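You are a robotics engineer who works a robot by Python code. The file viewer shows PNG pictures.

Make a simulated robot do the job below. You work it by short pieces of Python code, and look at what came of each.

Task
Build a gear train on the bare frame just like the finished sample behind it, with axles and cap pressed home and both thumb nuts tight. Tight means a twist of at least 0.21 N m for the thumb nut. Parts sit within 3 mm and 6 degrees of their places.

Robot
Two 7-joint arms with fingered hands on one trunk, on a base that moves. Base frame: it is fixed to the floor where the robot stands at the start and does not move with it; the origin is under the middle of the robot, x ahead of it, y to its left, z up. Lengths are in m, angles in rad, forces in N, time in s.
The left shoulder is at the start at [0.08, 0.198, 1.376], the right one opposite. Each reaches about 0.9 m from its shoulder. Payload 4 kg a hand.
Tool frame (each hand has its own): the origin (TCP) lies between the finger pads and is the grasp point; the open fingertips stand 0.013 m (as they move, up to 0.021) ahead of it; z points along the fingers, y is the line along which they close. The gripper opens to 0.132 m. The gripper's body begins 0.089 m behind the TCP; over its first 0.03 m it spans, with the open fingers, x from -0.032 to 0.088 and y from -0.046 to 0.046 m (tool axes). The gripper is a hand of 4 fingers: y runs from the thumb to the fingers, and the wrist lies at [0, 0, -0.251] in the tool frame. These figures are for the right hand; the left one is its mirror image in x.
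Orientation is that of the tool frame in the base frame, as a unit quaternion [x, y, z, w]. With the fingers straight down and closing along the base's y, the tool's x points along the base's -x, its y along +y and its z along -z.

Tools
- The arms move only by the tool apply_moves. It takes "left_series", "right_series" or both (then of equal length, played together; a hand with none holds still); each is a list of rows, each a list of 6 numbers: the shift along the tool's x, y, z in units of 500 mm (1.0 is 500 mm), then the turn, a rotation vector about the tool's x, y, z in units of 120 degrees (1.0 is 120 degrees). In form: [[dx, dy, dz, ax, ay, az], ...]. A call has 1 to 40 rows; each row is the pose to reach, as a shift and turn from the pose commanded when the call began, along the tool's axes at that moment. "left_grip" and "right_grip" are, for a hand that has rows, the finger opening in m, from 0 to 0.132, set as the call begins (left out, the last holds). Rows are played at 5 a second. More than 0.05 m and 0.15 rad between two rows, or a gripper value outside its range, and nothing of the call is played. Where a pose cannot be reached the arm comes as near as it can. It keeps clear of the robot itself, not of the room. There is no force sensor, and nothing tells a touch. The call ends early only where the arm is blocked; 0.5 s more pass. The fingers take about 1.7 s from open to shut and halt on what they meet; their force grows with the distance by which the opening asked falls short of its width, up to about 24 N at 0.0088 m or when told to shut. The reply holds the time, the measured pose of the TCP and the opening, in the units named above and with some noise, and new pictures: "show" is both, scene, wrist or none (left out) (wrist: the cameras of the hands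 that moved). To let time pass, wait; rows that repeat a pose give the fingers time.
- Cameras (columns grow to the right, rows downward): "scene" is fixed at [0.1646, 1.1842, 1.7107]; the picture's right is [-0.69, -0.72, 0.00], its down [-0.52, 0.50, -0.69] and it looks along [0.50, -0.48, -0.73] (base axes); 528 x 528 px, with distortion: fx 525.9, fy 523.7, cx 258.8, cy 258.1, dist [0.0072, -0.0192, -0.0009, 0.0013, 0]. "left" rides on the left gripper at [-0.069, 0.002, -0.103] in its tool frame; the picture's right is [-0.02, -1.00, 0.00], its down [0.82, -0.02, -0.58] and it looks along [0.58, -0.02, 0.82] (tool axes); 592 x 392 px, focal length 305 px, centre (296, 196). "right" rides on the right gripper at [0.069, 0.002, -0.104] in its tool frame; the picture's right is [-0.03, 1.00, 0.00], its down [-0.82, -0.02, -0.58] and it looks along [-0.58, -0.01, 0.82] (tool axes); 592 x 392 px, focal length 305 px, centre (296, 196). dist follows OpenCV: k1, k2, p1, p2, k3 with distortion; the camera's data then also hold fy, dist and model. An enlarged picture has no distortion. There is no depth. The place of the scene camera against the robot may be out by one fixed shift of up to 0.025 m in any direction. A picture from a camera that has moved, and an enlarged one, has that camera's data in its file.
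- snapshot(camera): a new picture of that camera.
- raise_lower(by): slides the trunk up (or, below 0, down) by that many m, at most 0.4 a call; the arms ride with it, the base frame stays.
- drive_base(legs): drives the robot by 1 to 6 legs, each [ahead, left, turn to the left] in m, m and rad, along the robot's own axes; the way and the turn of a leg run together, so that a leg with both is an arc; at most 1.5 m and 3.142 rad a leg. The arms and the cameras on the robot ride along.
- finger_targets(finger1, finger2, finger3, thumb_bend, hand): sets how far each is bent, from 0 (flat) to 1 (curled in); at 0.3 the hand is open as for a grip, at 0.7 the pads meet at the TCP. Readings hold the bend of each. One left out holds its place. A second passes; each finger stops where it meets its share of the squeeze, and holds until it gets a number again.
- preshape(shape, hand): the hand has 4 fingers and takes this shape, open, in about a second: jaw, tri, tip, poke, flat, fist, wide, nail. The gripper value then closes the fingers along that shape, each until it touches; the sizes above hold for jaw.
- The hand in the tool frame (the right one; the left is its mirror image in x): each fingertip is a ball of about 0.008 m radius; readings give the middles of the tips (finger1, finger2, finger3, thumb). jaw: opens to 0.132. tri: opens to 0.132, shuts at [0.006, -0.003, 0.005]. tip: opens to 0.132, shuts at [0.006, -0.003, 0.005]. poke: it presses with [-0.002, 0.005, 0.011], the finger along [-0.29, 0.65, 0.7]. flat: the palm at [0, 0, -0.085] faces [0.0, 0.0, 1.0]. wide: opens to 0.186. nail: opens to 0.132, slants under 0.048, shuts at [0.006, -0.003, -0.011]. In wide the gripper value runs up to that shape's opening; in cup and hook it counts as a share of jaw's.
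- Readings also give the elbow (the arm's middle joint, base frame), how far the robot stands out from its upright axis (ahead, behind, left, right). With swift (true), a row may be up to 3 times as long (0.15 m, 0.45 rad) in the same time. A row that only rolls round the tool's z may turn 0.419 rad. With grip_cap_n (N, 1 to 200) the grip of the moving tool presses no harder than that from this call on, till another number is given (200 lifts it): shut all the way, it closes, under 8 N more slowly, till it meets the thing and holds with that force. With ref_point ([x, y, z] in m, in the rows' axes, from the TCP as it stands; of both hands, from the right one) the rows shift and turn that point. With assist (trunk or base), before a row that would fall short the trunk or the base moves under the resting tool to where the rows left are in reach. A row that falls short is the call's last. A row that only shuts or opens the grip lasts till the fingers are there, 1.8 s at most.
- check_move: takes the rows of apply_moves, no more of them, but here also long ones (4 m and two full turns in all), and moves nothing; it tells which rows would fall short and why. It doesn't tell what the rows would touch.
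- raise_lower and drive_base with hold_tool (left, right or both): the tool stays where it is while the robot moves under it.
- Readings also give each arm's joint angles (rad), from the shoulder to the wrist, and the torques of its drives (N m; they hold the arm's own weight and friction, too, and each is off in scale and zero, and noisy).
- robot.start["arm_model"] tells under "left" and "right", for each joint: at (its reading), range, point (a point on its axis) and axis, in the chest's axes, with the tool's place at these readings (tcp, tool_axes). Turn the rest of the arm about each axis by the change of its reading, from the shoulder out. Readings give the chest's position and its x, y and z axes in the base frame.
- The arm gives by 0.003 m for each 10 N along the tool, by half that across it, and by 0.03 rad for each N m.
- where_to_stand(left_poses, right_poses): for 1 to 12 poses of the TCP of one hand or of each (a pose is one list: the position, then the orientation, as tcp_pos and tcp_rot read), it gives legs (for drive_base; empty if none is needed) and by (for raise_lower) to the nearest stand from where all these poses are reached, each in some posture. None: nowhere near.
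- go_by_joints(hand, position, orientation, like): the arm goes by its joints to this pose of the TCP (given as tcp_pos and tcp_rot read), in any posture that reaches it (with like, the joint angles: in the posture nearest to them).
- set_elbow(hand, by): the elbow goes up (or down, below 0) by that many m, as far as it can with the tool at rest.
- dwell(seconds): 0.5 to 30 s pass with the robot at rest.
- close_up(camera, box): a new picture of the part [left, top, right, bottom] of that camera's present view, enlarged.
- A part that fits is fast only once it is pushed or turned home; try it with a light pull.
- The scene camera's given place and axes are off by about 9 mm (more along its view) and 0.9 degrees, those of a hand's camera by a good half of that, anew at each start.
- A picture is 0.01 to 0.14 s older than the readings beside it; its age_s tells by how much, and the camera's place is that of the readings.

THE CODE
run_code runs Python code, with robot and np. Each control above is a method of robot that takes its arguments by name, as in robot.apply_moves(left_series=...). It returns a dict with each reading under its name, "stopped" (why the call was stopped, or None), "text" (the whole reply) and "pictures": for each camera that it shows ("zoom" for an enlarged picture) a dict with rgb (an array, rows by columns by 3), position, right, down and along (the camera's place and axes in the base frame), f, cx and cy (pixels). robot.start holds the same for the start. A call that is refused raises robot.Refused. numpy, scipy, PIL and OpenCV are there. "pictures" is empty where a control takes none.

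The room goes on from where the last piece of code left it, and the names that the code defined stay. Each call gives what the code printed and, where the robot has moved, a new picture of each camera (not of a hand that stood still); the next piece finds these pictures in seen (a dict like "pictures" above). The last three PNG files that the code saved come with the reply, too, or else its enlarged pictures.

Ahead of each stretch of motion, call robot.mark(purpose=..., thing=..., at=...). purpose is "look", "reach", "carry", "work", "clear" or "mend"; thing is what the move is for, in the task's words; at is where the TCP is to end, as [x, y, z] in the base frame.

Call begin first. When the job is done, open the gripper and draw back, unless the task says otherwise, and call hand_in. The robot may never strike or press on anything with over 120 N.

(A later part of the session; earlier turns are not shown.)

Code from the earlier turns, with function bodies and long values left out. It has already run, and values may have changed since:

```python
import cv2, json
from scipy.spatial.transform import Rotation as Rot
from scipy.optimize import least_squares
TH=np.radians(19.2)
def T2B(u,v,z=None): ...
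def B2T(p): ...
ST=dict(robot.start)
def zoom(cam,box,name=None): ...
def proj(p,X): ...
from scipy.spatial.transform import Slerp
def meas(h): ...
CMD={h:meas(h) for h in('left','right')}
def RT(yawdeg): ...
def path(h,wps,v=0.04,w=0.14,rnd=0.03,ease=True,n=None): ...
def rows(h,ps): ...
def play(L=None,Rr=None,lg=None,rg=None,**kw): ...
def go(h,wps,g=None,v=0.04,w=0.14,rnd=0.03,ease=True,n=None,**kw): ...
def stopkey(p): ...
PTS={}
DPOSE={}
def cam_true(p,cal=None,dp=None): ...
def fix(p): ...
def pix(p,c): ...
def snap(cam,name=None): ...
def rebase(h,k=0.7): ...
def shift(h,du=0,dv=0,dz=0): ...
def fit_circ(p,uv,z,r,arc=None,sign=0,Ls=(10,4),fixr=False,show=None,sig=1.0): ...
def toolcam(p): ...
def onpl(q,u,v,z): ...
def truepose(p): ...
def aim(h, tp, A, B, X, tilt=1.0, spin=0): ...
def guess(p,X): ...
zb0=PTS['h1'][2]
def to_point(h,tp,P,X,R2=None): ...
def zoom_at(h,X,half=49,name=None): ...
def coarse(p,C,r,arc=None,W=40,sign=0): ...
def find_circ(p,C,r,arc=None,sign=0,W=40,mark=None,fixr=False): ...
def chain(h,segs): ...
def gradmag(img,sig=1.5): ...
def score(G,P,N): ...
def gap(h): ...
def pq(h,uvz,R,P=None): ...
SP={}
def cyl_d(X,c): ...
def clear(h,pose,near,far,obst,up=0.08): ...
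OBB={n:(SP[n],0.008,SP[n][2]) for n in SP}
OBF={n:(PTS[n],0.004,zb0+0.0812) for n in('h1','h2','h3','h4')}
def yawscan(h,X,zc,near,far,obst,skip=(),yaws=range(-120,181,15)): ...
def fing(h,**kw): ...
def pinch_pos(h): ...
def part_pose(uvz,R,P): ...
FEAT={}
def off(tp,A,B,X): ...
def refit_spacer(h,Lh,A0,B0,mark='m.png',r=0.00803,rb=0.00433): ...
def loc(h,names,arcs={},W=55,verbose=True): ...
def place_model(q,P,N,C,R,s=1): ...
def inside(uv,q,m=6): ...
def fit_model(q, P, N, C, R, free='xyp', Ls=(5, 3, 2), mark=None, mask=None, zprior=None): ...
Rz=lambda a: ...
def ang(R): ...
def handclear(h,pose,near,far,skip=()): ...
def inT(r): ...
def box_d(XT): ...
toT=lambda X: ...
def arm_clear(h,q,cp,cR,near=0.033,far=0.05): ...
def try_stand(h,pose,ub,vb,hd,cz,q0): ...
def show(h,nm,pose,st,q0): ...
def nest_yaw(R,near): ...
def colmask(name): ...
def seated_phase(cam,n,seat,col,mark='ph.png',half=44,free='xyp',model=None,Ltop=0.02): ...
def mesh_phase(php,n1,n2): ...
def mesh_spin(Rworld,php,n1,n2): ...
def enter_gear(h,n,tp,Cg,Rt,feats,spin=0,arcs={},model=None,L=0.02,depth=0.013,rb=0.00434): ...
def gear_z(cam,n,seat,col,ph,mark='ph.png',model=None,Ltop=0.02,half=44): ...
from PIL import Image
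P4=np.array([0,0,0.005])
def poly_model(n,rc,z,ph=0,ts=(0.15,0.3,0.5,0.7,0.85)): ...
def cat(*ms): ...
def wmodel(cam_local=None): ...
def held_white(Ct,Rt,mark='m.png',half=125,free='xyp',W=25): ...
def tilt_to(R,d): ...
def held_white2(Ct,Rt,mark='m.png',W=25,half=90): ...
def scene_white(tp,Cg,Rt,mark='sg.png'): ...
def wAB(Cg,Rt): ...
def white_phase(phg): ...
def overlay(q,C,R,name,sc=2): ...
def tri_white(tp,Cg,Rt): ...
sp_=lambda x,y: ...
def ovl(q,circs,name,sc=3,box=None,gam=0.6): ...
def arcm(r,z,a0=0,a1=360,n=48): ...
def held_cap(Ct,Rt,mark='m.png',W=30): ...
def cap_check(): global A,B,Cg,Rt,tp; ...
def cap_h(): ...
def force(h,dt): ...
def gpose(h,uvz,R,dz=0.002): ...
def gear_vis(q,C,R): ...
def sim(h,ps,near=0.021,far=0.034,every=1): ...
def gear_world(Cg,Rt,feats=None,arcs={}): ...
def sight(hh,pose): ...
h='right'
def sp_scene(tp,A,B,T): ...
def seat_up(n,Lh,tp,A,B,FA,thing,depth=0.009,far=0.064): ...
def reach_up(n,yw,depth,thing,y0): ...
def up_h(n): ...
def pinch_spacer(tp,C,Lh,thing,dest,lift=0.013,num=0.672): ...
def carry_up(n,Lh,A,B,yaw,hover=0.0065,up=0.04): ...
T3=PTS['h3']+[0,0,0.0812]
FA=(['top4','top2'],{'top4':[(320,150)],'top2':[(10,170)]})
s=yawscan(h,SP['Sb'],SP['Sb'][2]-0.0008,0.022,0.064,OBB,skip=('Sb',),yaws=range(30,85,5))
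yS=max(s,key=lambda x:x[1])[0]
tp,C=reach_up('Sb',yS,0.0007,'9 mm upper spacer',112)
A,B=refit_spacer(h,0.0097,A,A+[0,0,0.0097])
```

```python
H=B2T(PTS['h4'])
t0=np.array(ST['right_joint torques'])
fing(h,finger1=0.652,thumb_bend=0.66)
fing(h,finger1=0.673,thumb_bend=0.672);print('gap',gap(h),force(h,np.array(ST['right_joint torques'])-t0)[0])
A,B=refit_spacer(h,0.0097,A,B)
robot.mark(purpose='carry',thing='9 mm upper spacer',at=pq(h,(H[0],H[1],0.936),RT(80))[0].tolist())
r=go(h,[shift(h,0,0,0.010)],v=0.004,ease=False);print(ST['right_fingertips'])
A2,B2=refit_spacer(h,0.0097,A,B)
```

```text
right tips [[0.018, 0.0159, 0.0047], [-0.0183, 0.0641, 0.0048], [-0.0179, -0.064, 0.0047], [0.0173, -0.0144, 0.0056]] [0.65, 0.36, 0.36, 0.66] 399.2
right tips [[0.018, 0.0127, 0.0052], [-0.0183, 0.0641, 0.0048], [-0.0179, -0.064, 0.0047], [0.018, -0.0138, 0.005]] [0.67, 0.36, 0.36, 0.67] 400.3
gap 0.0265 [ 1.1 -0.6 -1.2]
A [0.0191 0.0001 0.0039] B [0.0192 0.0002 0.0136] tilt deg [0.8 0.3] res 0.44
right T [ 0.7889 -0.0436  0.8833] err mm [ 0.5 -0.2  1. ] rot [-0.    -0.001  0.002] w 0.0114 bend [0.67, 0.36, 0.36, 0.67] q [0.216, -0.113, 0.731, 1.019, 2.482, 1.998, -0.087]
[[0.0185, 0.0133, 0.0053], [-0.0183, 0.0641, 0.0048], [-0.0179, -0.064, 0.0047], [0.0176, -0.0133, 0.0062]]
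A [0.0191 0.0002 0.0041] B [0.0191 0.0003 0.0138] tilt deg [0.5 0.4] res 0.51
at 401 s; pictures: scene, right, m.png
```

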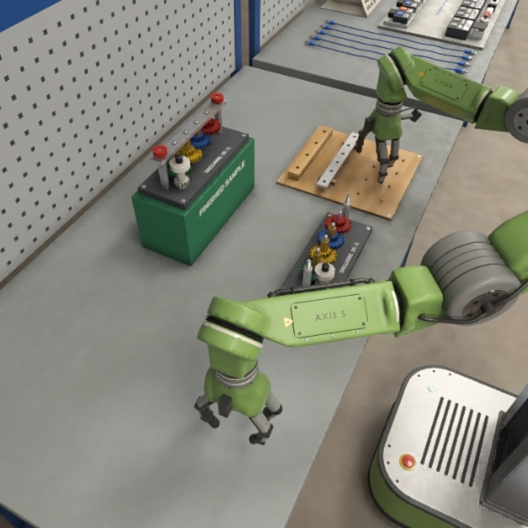

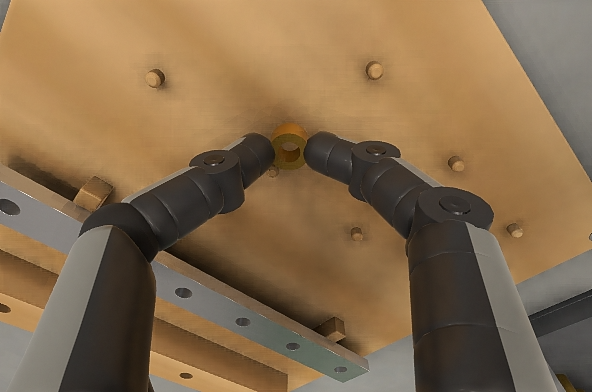

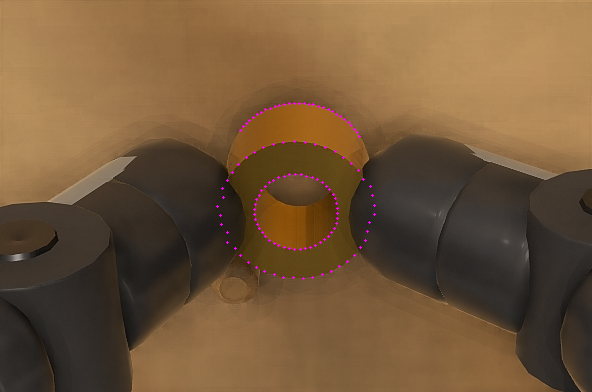

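```python
A,B=A2,B2;del OBB['Sb']
A,B=carry_up('h4',0.0097,A,B,85,up=0.045)
T4=PTS['h4']+[0,0,0.0812];FA=(['studRt','top3'],{'top3':[(10,170)]})
tp=loc(h,*FA,W=45);off(tp,A,B,T4);sp_scene(tp,A,B,T4)
```

```text
14 every row is in reach
min clear (np.float64(16.0), 'studR')
right T [0.7798 0.2675 0.9693] err mm [-1.1  0.6  0.1] rot [-0.002  0.006  0.   ] w 0.0116 bend [0.67, 0.36, 0.36, 0.67] q [-0.501, 0.0, 0.859, 0.96, 2.325, 2.278, -0.229]
A [0.0191 0.0002 0.004 ] B [0.0191 0.0003 0.0137] tilt deg [0.3 0.3] res 0.54
{'top1': [315.0, 302.0], 'top2': [309.0, 260.0], 'top3': [301.0, 207.0], 'top4': [290.0, 135.0], 'studLt': [321.0, 353.0], 'studRt': [270.0, 17.0]}
studRt r 2.99 res 0.013 
top3 r 4.03 res 0.021 
(array([-1.8,  1.7, -0.8, -0.2,  0.1,  0.3]), array([-0. ,  0.1,  0.1, -0.1]))
B-X [-1.1  0.6  7.6] A-X [-1.1  0.6 17.3]
scene top shift [0.  0.5 0. ] 0.0042 0.002
at 404 s; pictures: scene, right, m.png, loc.png, cap.png
```

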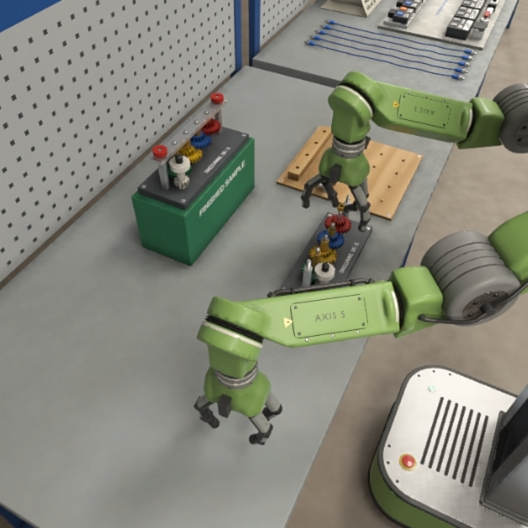

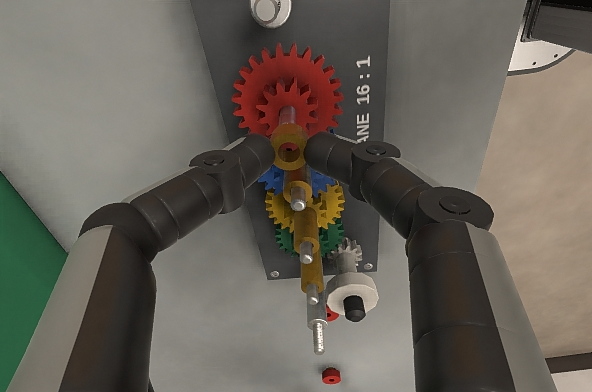

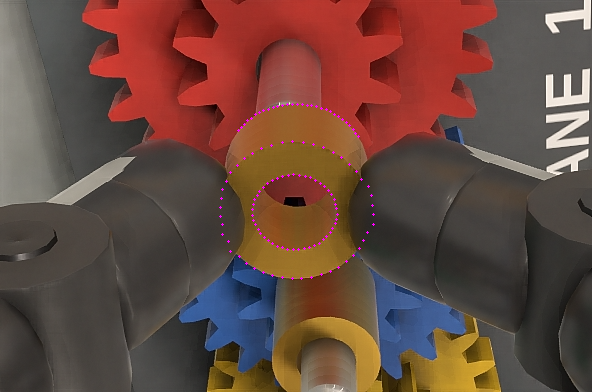

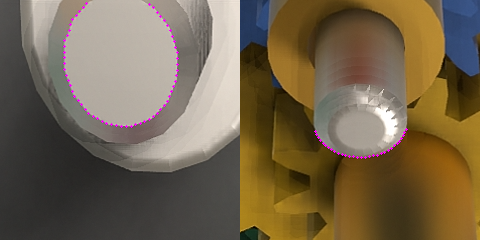

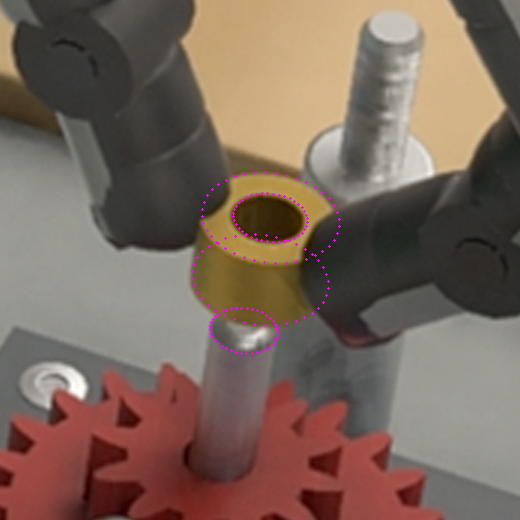

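```python
print(seat_up('h4',0.0097,tp,A,B,FA,'9 mm upper spacer',depth=0.006))
```

```text
right T [0.7812 0.2671 0.9653] err mm [-0.8  0.7  0.7] rot [0.006 0.003 0.   ] w 0.0116 bend [0.67, 0.36, 0.36, 0.67] q [-0.499, 0.002, 0.843, 0.963, 2.339, 2.253, -0.216]
(array([-0.5,  0. ,  0.1,  0.2, -0.1, -1.1]), array([ 0.2, -0. , -0.2,  0.1]))
B-X [0.2 0.1 2.8] A-X [ 0.2  0.1 12.5]
right T [0.781  0.2667 0.9556] err mm [-0.8  0.4 -0.1] rot [0.003 0.002 0.   ] w 0.0116 bend [0.67, 0.36, 0.36, 0.67] q [-0.499, 0.01, 0.815, 0.963, 2.358, 2.222, -0.195]
A [0.0191 0.0002 0.0039] B [0.0192 0.0003 0.0136] tilt deg [0.9 0.4] res 0.43
(array([-1.6,  0.1,  0.4,  0.1, -0. , -0.7]), array([ 0.1, -0. , -0.1,  0.1]))
B-X [ 0.3  0.2 -6.2] A-X [0.3 0.2 3.5]
scene top shift [-0.1  0.2  0. ] 0.0042 0.003
(np.float64(2.0), 'redp')
right T [0.7817 0.2664 0.9407] err mm [0.1 0.4 0.6] rot [0.004 0.004 0.   ] w 0.0116 bend [0.67, 0.36, 0.36, 0.67] q [-0.499, 0.021, 0.77, 0.963, 2.391, 2.168, -0.162]
[[0.0185, 0.0133, 0.0053], [-0.0183, 0.0641, 0.0048], [-0.0179, -0.064, 0.0047], [0.0174, -0.0133, 0.0059]] [-0.9 -1.3  1.4]
right tips [[0.018, 0.0228, 0.0063], [-0.0183, 0.0641, 0.0048], [-0.0179, -0.064, 0.0047], [0.0178, -0.0232, 0.005]] [0.61, 0.36, 0.36, 0.61] 408.0
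True
at 408 s; pictures: scene, right, m.png, loc.png, cap.png
```

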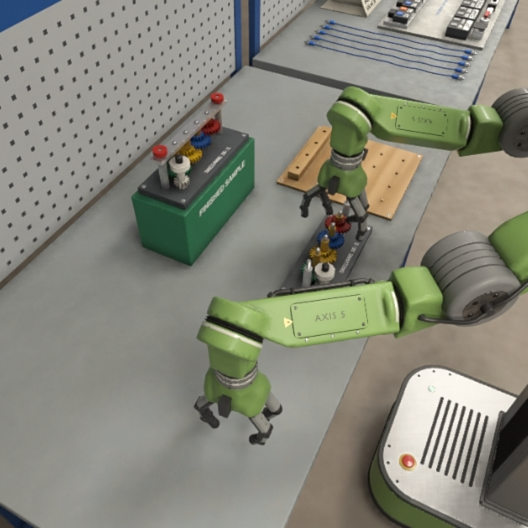

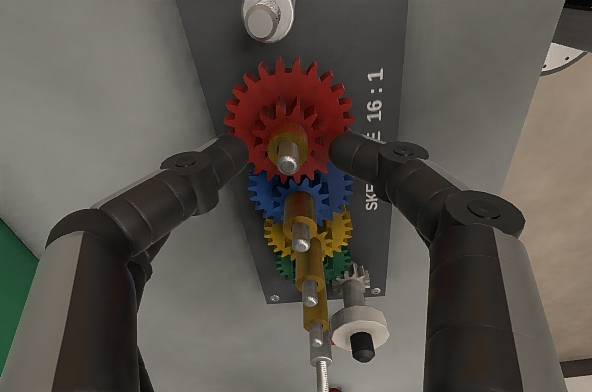

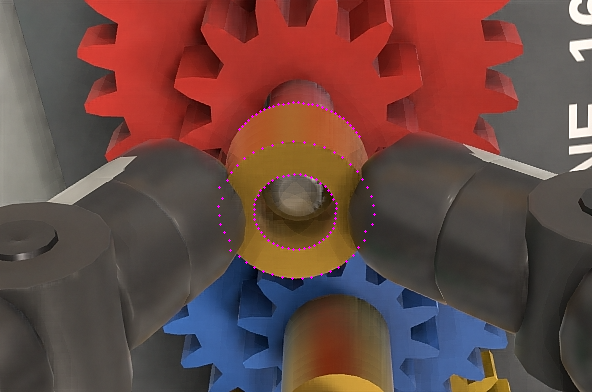

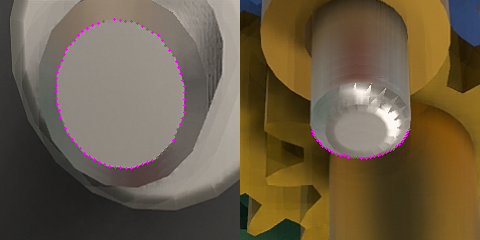

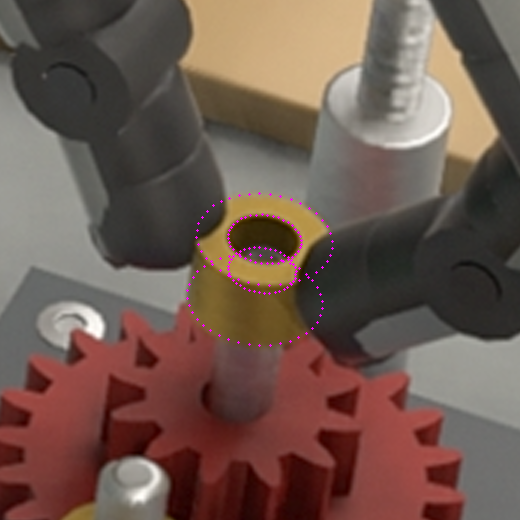

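```python
ZB=0.8797
b1=np.array([0.8755,0.090]);b6=np.array([0.8785,-0.128]);fr=np.array([0,46.7,87.7,128.7,169.7,216.3])/216.3
BHs=[];ims=[]
for f in fr:
    X=T2B(*(b1+(b6-b1)*f),ZB);z=zoom_at('scene',X,44)
    try:
        o=find_circ(z,X,0.0044,W=14);BHs.append(o[2]);print(B2T(o[2]).round(4),round(o[1]*1000,2),round(o[3],3))
    except Exception as e:print('fail');BHs.append(X)
z=zoom_at('scene',T2B(0.877,-0.02,ZB),48);a=z['rgb'];z=zoom_at('scene',T2B(1.10,0.31,1.09),60);Image.fromarray(np.hstack([a,z['rgb']])).save('br.png')
print(np.linalg.norm(np.diff(BHs,axis=0),axis=1)*1000)
print(np.linalg.norm(np.diff([PTS[k][:2] for k in('studL','h1','h2','h3','h4','studR')],axis=0),axis=1)*1000)
```

```text
[0.8803 0.0916 0.8797] 4.44 0.37
[0.8768 0.0305 0.8797] 3.33 0.325
[0.8678 0.0008 0.8797] 4.01 0.437
[ 0.8742 -0.0298  0.8797] 4.72 0.53
[ 0.8738 -0.0761  0.8797] 4.33 0.436
[ 0.8716 -0.118   0.8797] 4.6 0.434
[61.1568 31.0547 31.2545 46.3057 41.9822]
[46.6709 41.0372 41.0038 40.9652 46.6323]
at 408 s; pictures: br.png
```

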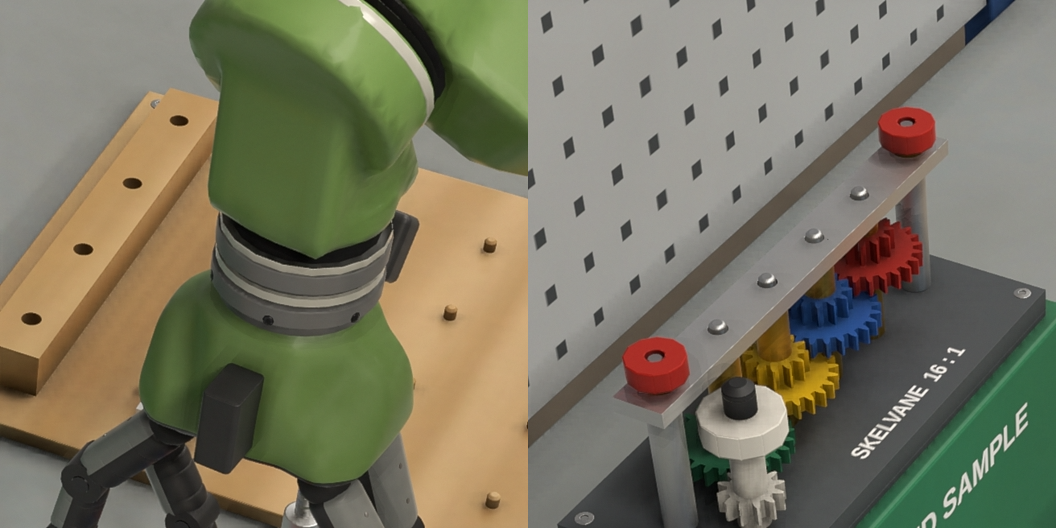

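```python
bc=(b1+b6)/2;p=pinch_pos(h)
ps=path(h,[shift(h,0,0,0.985-p[2]),pq(h,(0.83,0.12,0.985),RT(90),P4),pq(h,(bc[0],bc[1],0.94),RT(90.8),P4),pq(h,(bc[0],bc[1],0.905),RT(90.8),P4)],rnd=0.025)
t=robot.check_move(right_series=rows(h,ps))['text'];print(len(ps),t[:100].split('\n')[0],min(handclear(h,p_,0.022,0.064) for p_ in ps[1:]),clear(h,ps[-1],0.022,0.064,OBB))
robot.mark(purpose='reach',thing='bridge',at=pq(h,(bc[0],bc[1],ZB-0.0035),RT(90.8),P4)[0].tolist())
r=play(Rr=ps)
fing(h,finger1=0.57,thumb_bend=0.57,finger2=0.57,finger3=0.57)
up_h('h4')
def see_holes(Xs,world=True,r=0.0044,W=40,names=None):
    out=[];ims=[];p=snap(h)
    for X in Xs:
        c=guess(p,X)
        if not(15<c[0]<577 and 12<c[1]<380): out.append(None);continue
        z=zoom_at(h,X);im=np.ascontiguousarray(z['rgb']).copy()
        try:
            uv=coarse(z,X,r,None,W);o=fit_circ(z,uv,X[2],r,Ls=(5,3),show=im);print(B2T(o[2]).round(4),round(o[1]*1000,2),round(o[3],3));out.append(o[2])
            x,y=int(np.clip(o[0][0],100,492)),int(np.clip(o[0][1],100,292));ims.append(im[y-100:y+100,x-100:x+100])
        except Exception as e: out.append(None)
    Image.fromarray(np.hstack(ims)).save('holes.png');return out
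BH=see_holes([T2B(*(b1+(b6-b1)*f),ZB) for f in fr])
```

```text
12 every row is in reach (np.float64(19.1), 'studR') (np.float64(17.0), 'rack8')
right T [ 0.876  -0.0193  0.9112] err mm [-1.  -0.3  1.2] rot [0.    0.007 0.001] w 0.031 bend [0.61, 0.36, 0.36, 0.61] q [0.133, 0.236, 0.665, 0.689, 2.515, 1.941, -0.771]
right tips [[0.0177, 0.0307, 0.006], [-0.0171, 0.0326, 0.0062], [-0.0178, -0.0314, 0.007], [0.0181, -0.0307, 0.0047]] [0.56, 0.55, 0.55, 0.56] 411.9
h4 upper spacer top 68.9 (0.49, 48, 48)
[0.8773 0.086  0.8797] 4.63 0.026
[0.8779 0.0399 0.8797] 4.7 0.036
[ 0.8785 -0.0008  0.8797] 4.7 0.037
[ 0.879  -0.0415  0.8797] 4.69 0.031
[ 0.8794 -0.0827  0.8797] 4.25 0.062
at 412 s; pictures: scene, right, up.png, holes.png
```

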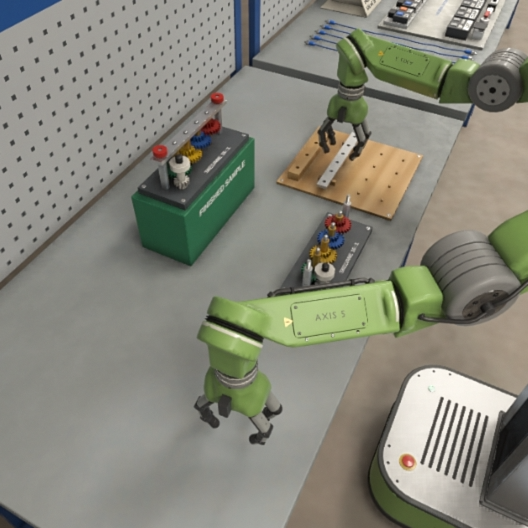

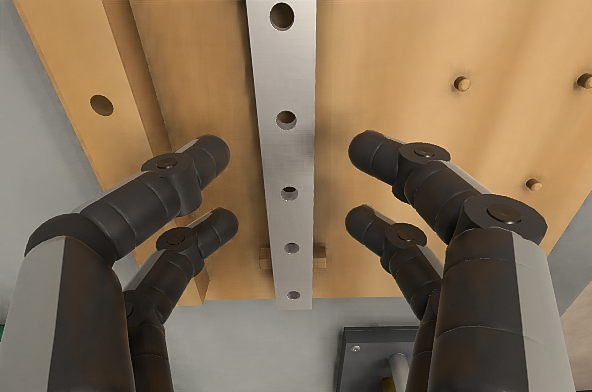

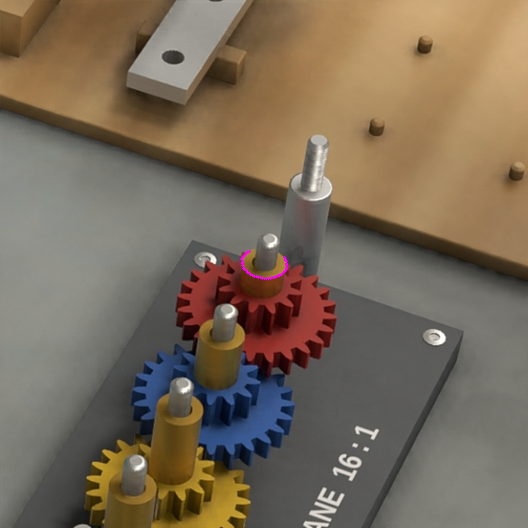

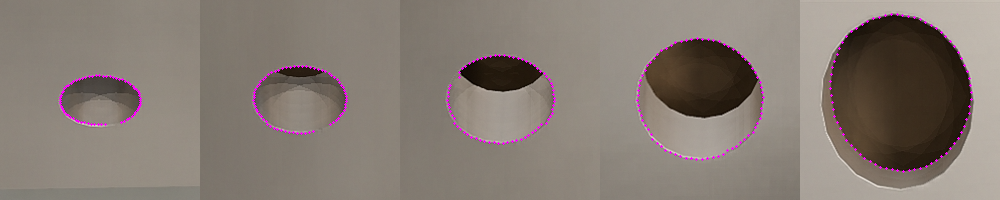

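```python
HX=np.array([108.15,61.5,20.5,-20.5,-61.5,-108.15])*1e-3;RH=0.00473
def bridge_fit(cams,C,R,free='xyzbp',mark='holes.png',idx=(0,1,2,3,4),W=35,rh=RH,arcs={}):
    # cams(X)-> calibrated zoom picture at X ; C,R in that picture's frame
    obs=[];ims=[]
    for i in idx:
        X=C+R@[HX[i],0,0];q=cams(X)
        if q is None: continue
        a0,a1=arcs.get(i,(0,360));P,N=arcm(rh,0,a0,a1,60);G=gradmag(q['rgb'],1.2);uv,n=place_model(q,P,N,X,R);m=inside(uv,q)
        if m.sum()<20: continue
        _,du,dv=max((score(G,uv[m]+[a,b],n[m]),a,b) for a in range(-W,W+1) for b in range(-W,W+1))
        X2=onpl(q,*(proj(q,X)[0]+[du,dv]),X[2]);X2,_,s,e=fit_model(q,P,N,X2,R,'xys',Ls=(4,3,2));uvc=proj(q,X2)[0]
        good=abs(s-1)<0.04 and e[0]<0.7
        if good: obs.append((q,i,uvc))
        im=np.ascontiguousarray(q['rgb']).copy()
        for k in proj(q,X2+s*P@R.T):cv2.circle(im,(int(k[0]),int(k[1])),1,(255,0,255) if good else (255,0,0),-1)
        H_,W_=im.shape[:2];x,y=int(np.clip(uvc[0],100,W_-100)),int(np.clip(uvc[1],100,H_-100));ims.append(im[y-100:y+100,x-100:x+100])
    Image.fromarray(np.hstack(ims)).save(mark)
    def un(x): return C+x[:3],R@Rot.from_rotvec([0,x[3],x[4]]).as_matrix()
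    pr=np.array([0.003,0.003,0.002 if 'z' in free else 1e-5,0.03 if 'b' in free else 1e-5,0.03])
    def f(x):
        C2,R2=un(x);return np.r_[np.concatenate([(proj(q,C2+R2@[HX[i],0,0])[0]-uv)/0.6 for q,i,uv in obs]),x/pr]
    so=least_squares(f,np.zeros(5),x_scale=pr,loss='soft_l1');C2,R2=un(so.x);print('holes',[o_[1] for o_ in obs],'res',so.fun[:-5].round(1))
    return C2,R2
def toolzoom(X):
    c=proj(toolcam(snap(h)),X)[0]
    if not(0<c[0]<592 and -10<c[1]<392): return None
    x=np.clip(c[0],49,543);y=np.clip(c[1],32.5,359.5);return toolcam(zoom(h,[x-49,y-32.45,x+49,y+32.45]))
tp=truepose(snap(h));Cb=tp[1].T@(T2B(0.8787,-0.0207,ZB-0.001)-tp[0]);Rb=tp[1].T@Rz(TH+np.radians(90.76))
Cb,Rb=bridge_fit(toolzoom,Cb,Rb);print(Cb,np.degrees(Rot.from_matrix(Rb@np.diag([-1,1,-1])).as_rotvec()),B2T(tp[0]+tp[1]@Cb))
```

```text
holes [0, 1, 2, 3, 4] res [-0.   0.3  0.1 -0.6 -0.   0.  -0.1  0.3  0.  -0.1]
[ 0.0006 -0.0014  0.0314] [0.164  0.2982 0.0522] [ 0.8788 -0.0206  0.8788]
at 412 s; pictures: holes.png
```

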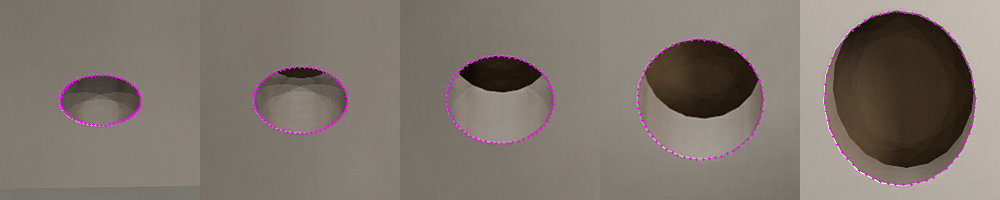

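```python
Xb=tp[0]+tp[1]@Cb;Rw=tp[1]@Rb;yb=np.degrees(ang(Rw)-TH);print(yb)
r=go(h,[to_point(h,tp,np.array([0,0,0.0017]),Xb,RT(yb))],v=0.01)
tp2=truepose(snap(h));Cb,Rb=bridge_fit(toolzoom,tp2[1].T@(Xb-tp2[0]),tp2[1].T@Rw);print(Cb,np.degrees(Rot.from_matrix(Rb@np.diag([-1,1,-1])).as_rotvec()))
```

```text
90.79474741044122
right T [ 0.8772 -0.0199  0.8788] err mm [-1.1 -0.4 -1.5] rot [0.002 0.011 0.002] w 0.0471 bend [0.56, 0.56, 0.56, 0.56] q [0.133, 0.291, 0.557, 0.654, 2.573, 1.82, -0.714]
holes [0, 1, 2, 3, 4] res [-0.   0.2  0.1 -0.4  0.  -0.  -0.1  0.2  0.  -0.1]
[ 0.     -0.0001  0.0003] [0.2803 0.1918 0.0458]
at 413 s; pictures: scene, right, holes.png
```

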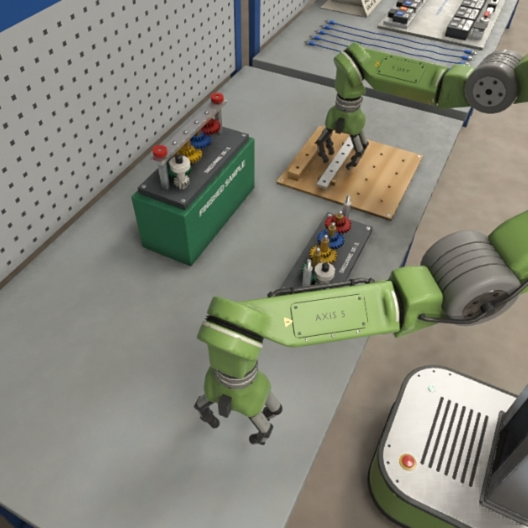

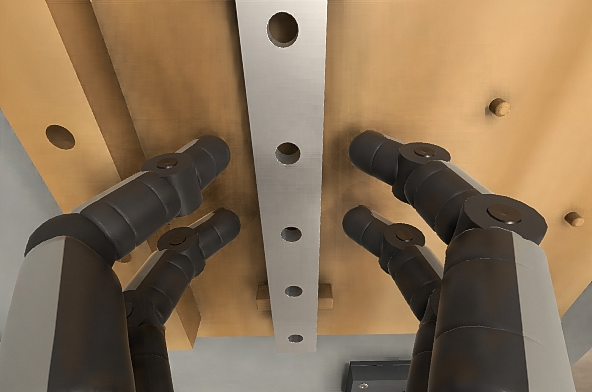

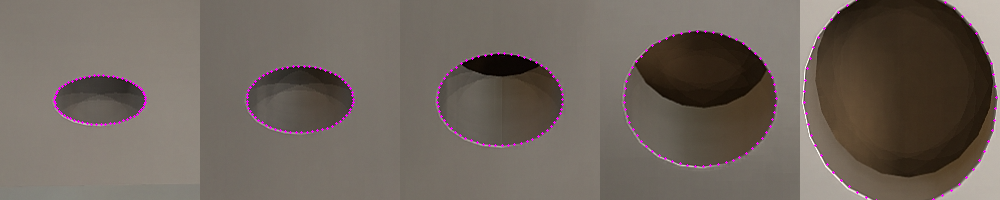

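```python
t0=np.array(ST['right_joint torques'])
fing(h,finger1=0.617,finger2=0.617,finger3=0.617,thumb_bend=0.617)
fing(h,finger1=0.648,finger2=0.648,finger3=0.648,thumb_bend=0.648);print(force(h,np.array(ST['right_joint torques'])-t0)[0])
Cb,Rb=bridge_fit(toolzoom,Cb,Rb);print(Cb,np.degrees(Rot.from_matrix(Rb@np.diag([-1,1,-1])).as_rotvec()))
```

```text
right tips [[0.0177, 0.022, 0.0061], [-0.0179, 0.0234, 0.0051], [-0.018, -0.0232, 0.006], [0.0181, -0.0235, 0.0049]] [0.61, 0.61, 0.61, 0.61] 414.1
right tips [[0.0183, 0.0185, 0.0058], [-0.0185, 0.018, 0.006], [-0.0179, -0.0191, 0.0046], [0.0179, -0.0184, 0.0047]] [0.63, 0.64, 0.63, 0.63] 415.3
[ 1.3 -0.8 -1.2]
holes [0, 1, 2, 3, 4] res [-0.   0.3  0.1 -0.4  0.  -0.1 -0.1  0.3  0.1 -0.1]
[0.0002 0.     0.0002] [0.2809 0.2033 0.4506]
at 415 s; pictures: scene, right, holes.png
```

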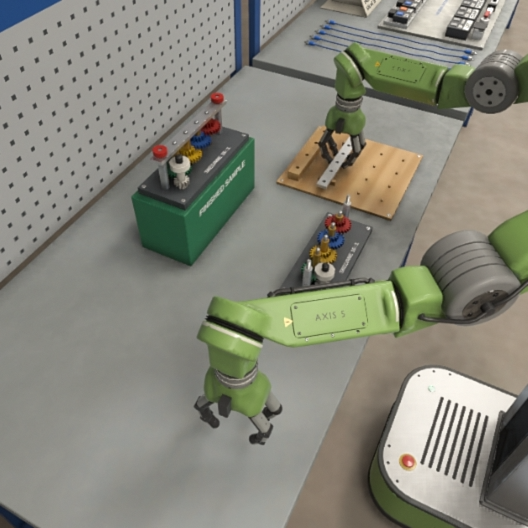

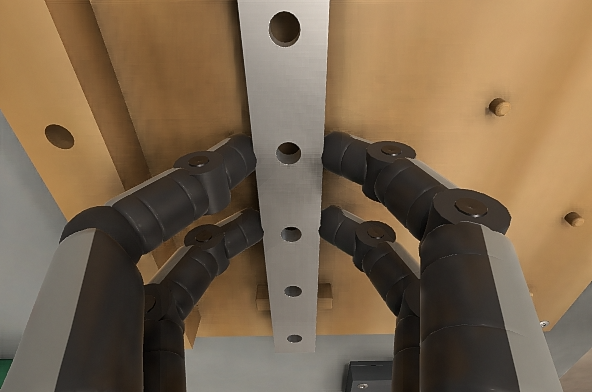

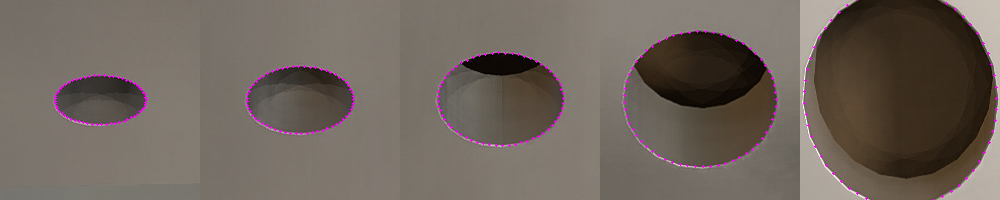

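```python
FC=(PTS['studL']+PTS['studR'])/2;FC[2]=zb0+0.078;dF=PTS['studL']-PTS['studR'];RF=Rz(np.arctan2(dF[1],dF[0]))
robot.mark(purpose='carry',thing='bridge',at=FC.tolist())
t0=np.array(ST['right_joint torques'])
r=go(h,[shift(h,0,0,0.014)],v=0.005,ease=False);print(ST['right_fingertips'],force(h,np.array(ST['right_joint torques'])-t0)[0])
Cb,Rb=bridge_fit(toolzoom,Cb,Rb);print(Cb,np.degrees(Rot.from_matrix(Rb@np.diag([-1,1,-1])).as_rotvec()))
```

```text
right T [ 0.8781 -0.0189  0.8931] err mm [-0.2  0.6 -1.2] rot [-0.003  0.003  0.003] w 0.0228 bend [0.63, 0.64, 0.63, 0.63] q [0.129, 0.264, 0.606, 0.677, 2.541, 1.873, -0.733]
[[0.0183, 0.0185, 0.0058], [-0.017, 0.0181, 0.0041], [-0.0179, -0.0191, 0.0046], [0.0179, -0.0184, 0.0047]] [-0.6  0.5  1.4]
holes [0, 1, 2, 3, 4] res [ 0.1  0.1 -0.  -0.3 -0.2  0.4  0.2 -0.2 -0.1  0. ]
[ 0.0002 -0.0001 -0.    ] [0.282  0.0205 0.6677]
at 416 s; pictures: scene, right, holes.png
```

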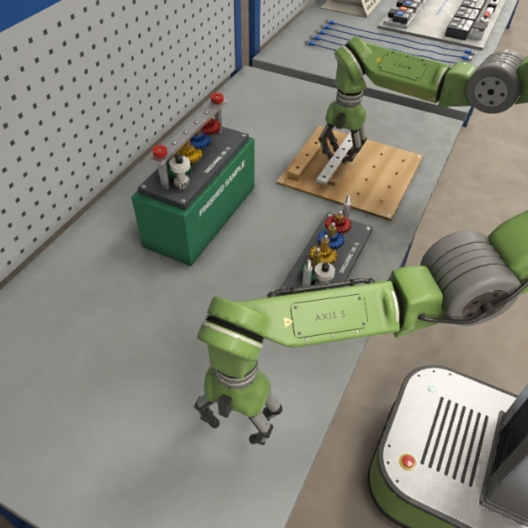

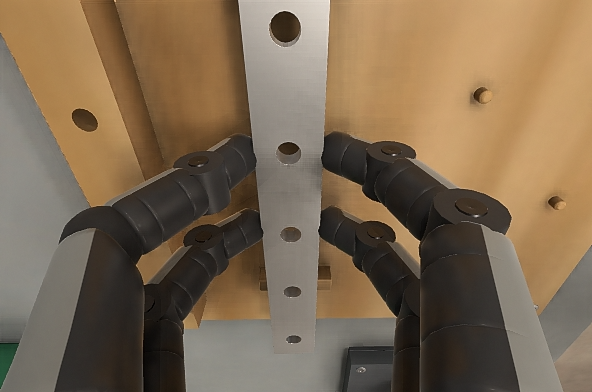

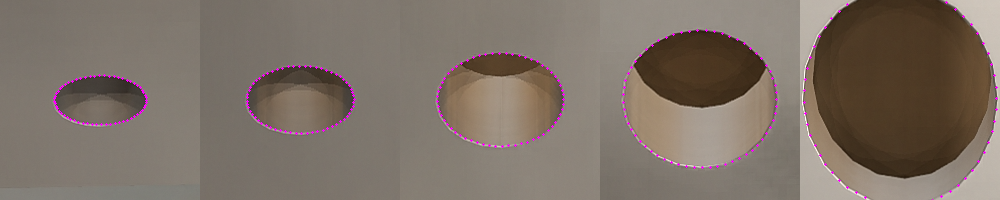

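```python
rebase(h,0.6)
Rb=Rb@Rot.from_euler('x',0).as_matrix()
Rtool=RF@Rb.T;fc=B2T(FC)
ps=path(h,[part_pose([0.87,0.01,0.96],CMD[h][1],Cb),part_pose([0.81,0.2,0.995],Rtool,Cb),part_pose([fc[0],fc[1],0.995],Rtool,Cb),part_pose([fc[0],fc[1],0.9735],Rtool,Cb)],v=0.028,rnd=0.025)
print([tuple(B2T(p+R@Cb).round(3).tolist()) for p,R in ps])
t=robot.check_move(right_series=rows(h,ps))['text'];print(len(ps),t[:100].split('\n')[0])
def bridge_clear(pose):
    X=pose[0]+(Cb+np.array([[x,y,-0.008] for x in np.linspace(-0.127,0.127,60) for y in(-0.013,0,0.013)])@Rb.T)@pose[1].T
    return round(1000*min(cyl_d(X,c).min() for c in OBF.values()),1)
print([bridge_clear(p_) for p_ in ps])
```

```text
[(0.877, -0.015, 0.903), (0.875, -0.007, 0.923), (0.871, 0.005, 0.946), (0.865, 0.025, 0.962), (0.858, 0.049, 0.967), (0.85, 0.074, 0.972), (0.842, 0.099, 0.976), (0.834, 0.124, 0.981), (0.826, 0.148, 0.986), (0.818, 0.173, 0.99), (0.811, 0.198, 0.994), (0.803, 0.224, 0.995), (0.796, 0.249, 0.995), (0.788, 0.274, 0.995), (0.781, 0.3, 0.994), (0.778, 0.31, 0.981), (0.778, 0.31, 0.974)]
17 every row is in reach
[np.float64(114.7), np.float64(106.9), np.float64(96.8), np.float64(81.4), np.float64(64.9), np.float64(52.9), np.float64(45.8), np.float64(39.6), np.float64(34.6), np.float64(31.5), np.float64(30.0), np.float64(28.6), np.float64(27.6), np.float64(27.6), np.float64(26.4), np.float64(14.0), np.float64(6.1)]
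at 416 s; pictures: scene
```

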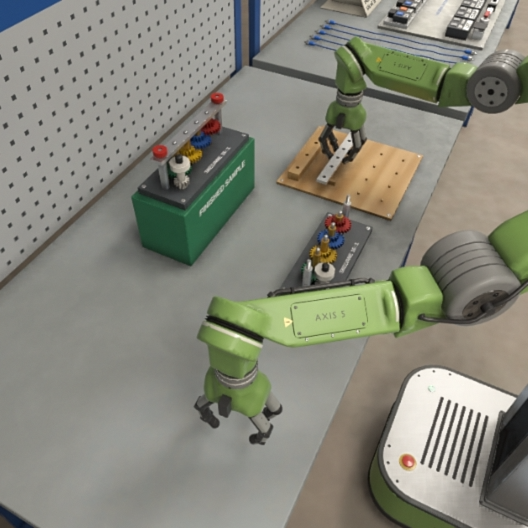

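```python
r=play(Rr=ps)
if r['stopped']:CMD[h]=meas(h)
Cb,Rb=bridge_fit(toolzoom,Cb,Rb);print(Cb,np.degrees(Rot.from_matrix(Rb@np.diag([-1,1,-1])).as_rotvec()))
z=zoom_at('scene',FC+[0,0,0.01],50);Image.fromarray(z['rgb']).resize((900,900),Image.BICUBIC).save('sv.png')
```

```text
right T [0.7776 0.3085 0.975 ] err mm [-0.6 -1.2  1.5] rot [ 0.002 -0.    -0.004] w 0.0228 bend [0.63, 0.64, 0.63, 0.63] q [-0.583, 0.093, 0.84, 0.862, 2.335, 2.253, -0.243]
holes [0, 1, 2, 3, 4] res [-0.2  0.2  0.2 -0.3  0.2 -0.2 -0.2  0.3  0.  -0.1]
[ 0.0002 -0.0001  0.0001] [ 0.2824 -0.0466  0.6887]
at 420 s; pictures: scene, right, holes.png, sv.png
```

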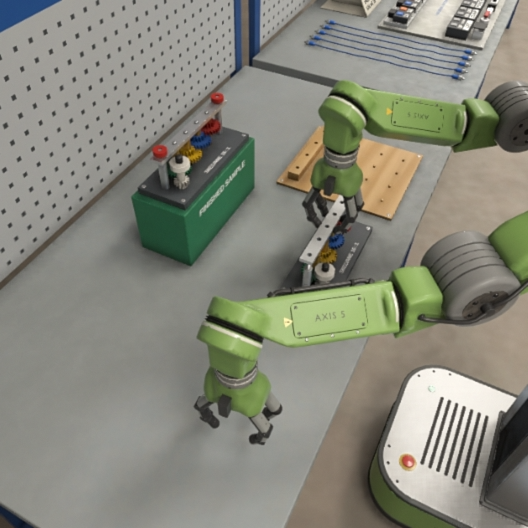

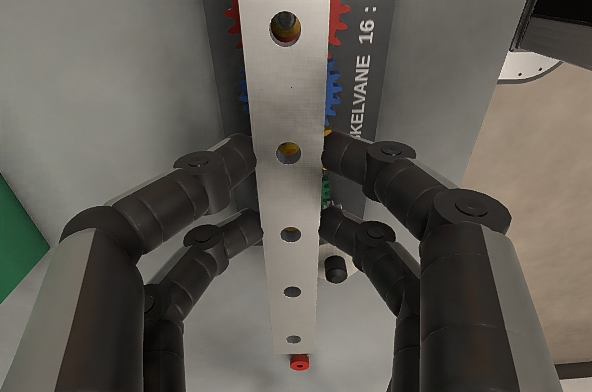

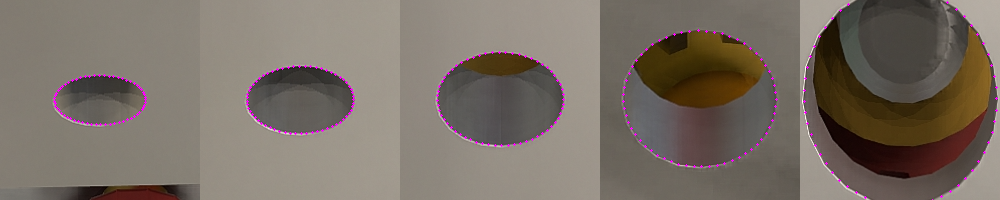

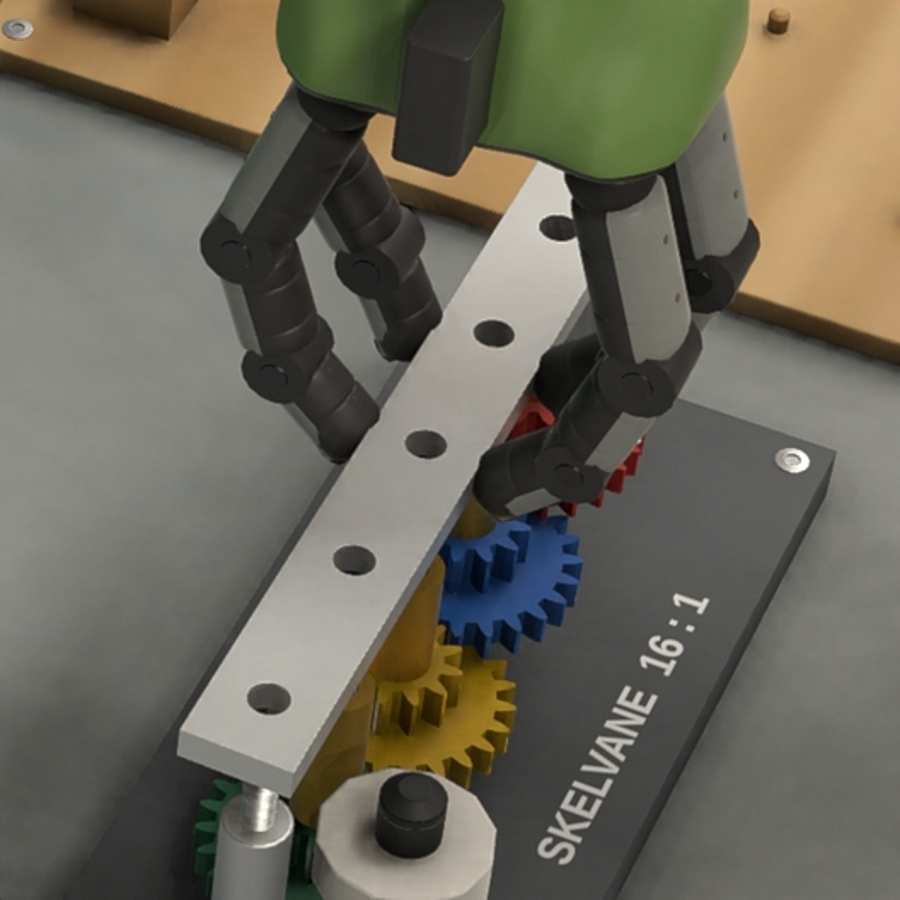

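```python
FEAT['cap']=(np.r_[PTS['pinT'][:2],zb0+0.0772],0.0038,0)
TARG=[PTS[k][:2] for k in('studL','h1','h2','h3','h4','studR')]
def bridge_world(feats,arcs,idx=(0,1,2,3)):
    p0=snap(h);k=stopkey(p0);DPOSE.pop(k,None);tp=truepose(p0);oh=[];os_=[];ims=[]
    for n in feats:
        C,r,sg=FEAT[n];z=zoom_at(h,C)
        if n=='cap': z['rgb']=(255*(z['rgb']/255)**0.5).astype(np.uint8)
        im=np.ascontiguousarray(z['rgb']).copy()
        try:
            uv=coarse(z,C,r,arcs.get(n),35,sg);o=fit_circ(z,uv,C[2],r,arcs.get(n),sign=sg,Ls=(5,3),show=im);ok=o[3]<0.06 and abs(o[1]/r-1)<0.04;print(n,round(o[1]*1000,2),round(o[3],3),ok)
            if ok: oh.append((z,C,o[0]))
            x,y=int(np.clip(o[0][0],100,492)),int(np.clip(o[0][1],100,292));ims.append(im[y-100:y+100,x-100:x+100])
        except Exception as e: print(n,'failed')
    for i in idx:
        X=tp[0]+tp[1]@(Cb+Rb@[HX[i],0,0]);z=zoom_at('scene',X,44);im=np.ascontiguousarray(z['rgb']).copy()
        uv=coarse(z,X,RH,None,12);o=fit_circ(z,uv,X[2],RH,Ls=(3,2),show=im);ok=o[3]<0.08 and abs(o[1]/RH-1)<0.05
        if ok: os_.append((fix(z),i,o[0]))
        else: print('hole',i,'dropped',o[1],o[3])
        x,y=int(o[0][0]),int(o[0][1]);ims.append(cv2.resize(im[y-50:y+50,x-50:x+50],(200,200)))
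    Image.fromarray(np.vstack([np.hstack(ims)])).save('loc.png')
    def pose(d): return tp[0]+d[:3],Rot.from_rotvec(d[3:]).as_matrix()@tp[1]
    def f(d):
        r=[];t,R=pose(d)
        for p,X,uv in oh:
            o,Rc=cam_true(p,None,{k:d});r.append((pix(p,(X-o)@Rc)-uv)/1.5)
        for q,i,uv in os_: r.append((proj(q,t+R@(Cb+Rb@[HX[i],0,0]))[0]-uv)/0.8)
        return np.r_[np.concatenate(r),d/np.array([0.001]*3+[0.003]*3)]
    s=least_squares(f,np.zeros(6),x_scale=1e-3,loss='soft_l1',f_scale=2);DPOSE[k]=s.x;print((s.x*1000).round(1),s.fun[:-6].round(1));t,R=pose(s.x)
    for i in range(6):
        X=t+R@(Cb+Rb@[HX[i],0,-0.008]);print(i,(B2T(np.r_[X[:2]-TARG[i],X[2]-zb0])*1000).round(1))
    return t,R
tp=bridge_world(['top4','cap','nut1'],{'top4':[(10,170)]})
```

```text
top4 3.94 0.014 True
cap 3.89 0.073 False
nut1 5.37 0.136 False
[-1.6  0.4  0.9  0.3  0.5 -0.8] [ 0.1  0.1 -0.1  0.2  0.  -0.1 -0.  -0.   0.1  0.2]
0 [  0.4   0.3 100.2]
1 [  0.2   0.3 100. ]
2 [-0.   0.4 99.9]
3 [-0.3  0.4 99.7]
4 [-0.4  0.3 99.6]
5 [-0.7  0.3 99.4]
at 420 s; pictures: loc.png
```

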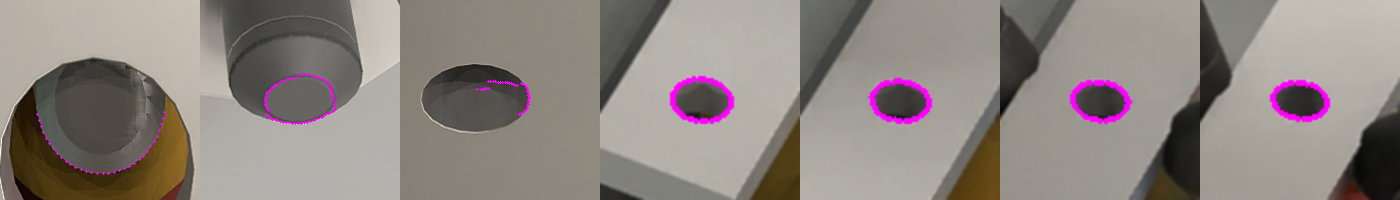

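```python
Bb=Cb+Rb@[0,0,-0.008]
def bridge_to(tp,zbot):
    return to_point(h,tp,Bb,np.r_[FC[:2],zb0+zbot],RF@Rb.T)
t0=np.array(ST['right_joint torques'])
ps=chain(h,[([bridge_to(tp,0.094)],dict(v=0.003,ease=False)),([bridge_to(tp,0.085)],dict(v=0.003,ease=False))])
r=play(Rr=ps);print(force(h,np.array(ST['right_joint torques'])-t0)[0])
Cb,Rb=bridge_fit(toolzoom,Cb,Rb);print(Cb,np.degrees(Rot.from_matrix(Rb@np.diag([-1,1,-1])).as_rotvec()));Bb=Cb+Rb@[0,0,-0.008]
tp=bridge_world(['top4'],{'top4':[(10,170)]})
```

```text
right T [0.7787 0.3098 0.958 ] err mm [ 0.4  0.4 -0.7] rot [ 0.004  0.001 -0.002] w 0.0228 bend [0.63, 0.64, 0.63, 0.63] q [-0.581, 0.106, 0.792, 0.862, 2.37, 2.197, -0.216]
[-0.2  1.4 -1.3]
holes [0, 1, 2, 3, 4] res [ 0.   0.2  0.  -0.3  0.  -0.  -0.2  0.2  0.1 -0.1]
[ 0.0002 -0.0001  0.    ] [ 0.2824 -0.0492  0.7249]
top4 3.98 0.011 True
[-1.6  0.2 -0.3  0.9  0.2  0.2] [-0.1  0.1 -0.   0.4  0.  -0.1 -0.2 -0.2 -0.4 -0.4]
0 [-0.3  0.1 84.4]
1 [-0.1  0.1 84.3]
2 [ 0.1  0.1 84.2]
3 [ 0.2  0.2 84. ]
4 [ 0.4  0.1 83.9]
5 [ 0.6  0.1 83.8]
at 422 s; pictures: scene, right, holes.png, loc.png
```

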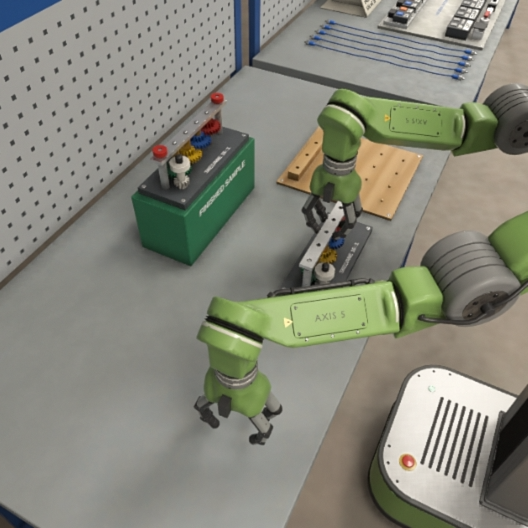

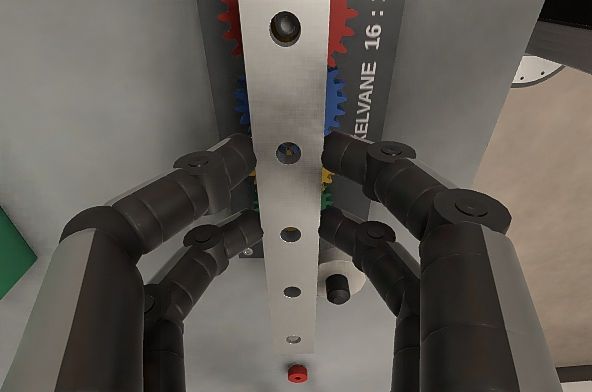

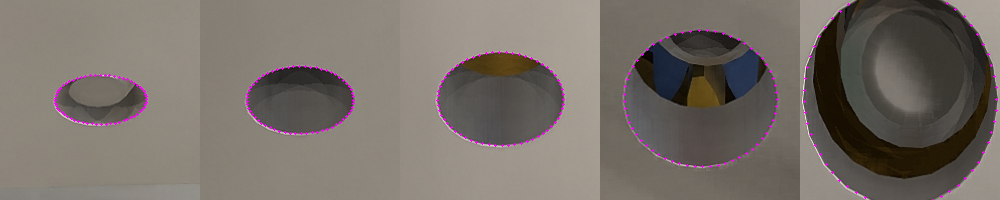

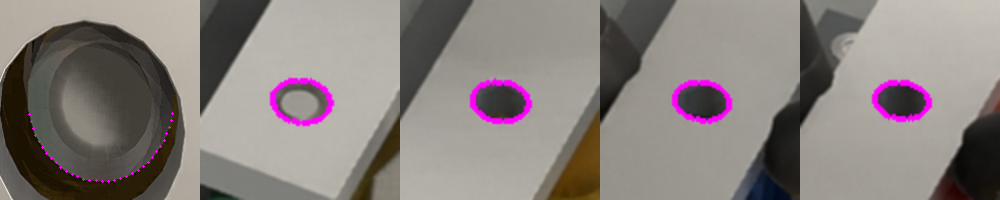

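```python
t0=np.array(ST['right_joint torques'])
w=bridge_to(tp,0.0697);w=(w[0],Slerp([0,1],Rot.from_matrix(np.array([CMD[h][1],w[1]])))(0.5).as_matrix())
r=go(h,[w],v=0.003,ease=False);print(force(h,np.array(ST['right_joint torques'])-t0)[0])
tp=truepose(snap(h));print(B2T(tp[0]+tp[1]@Bb)[2]-zb0)
z=zoom_at('scene',FC+[0,0,0.0],50);Image.fromarray(z['rgb']).resize((900,900),Image.BICUBIC).save('sv.png')
```

```text
right T [0.7773 0.3097 0.9452] err mm [-0.9  0.3  0.9] rot [0.005 0.001 0.   ] w 0.0223 bend [0.63, 0.64, 0.63, 0.63] q [-0.583, 0.115, 0.752, 0.864, 2.4, 2.149, -0.185]
[ 1.7 -0.3 -0.2]
0.06946836606717632
at 423 s; pictures: scene, right, sv.png
```

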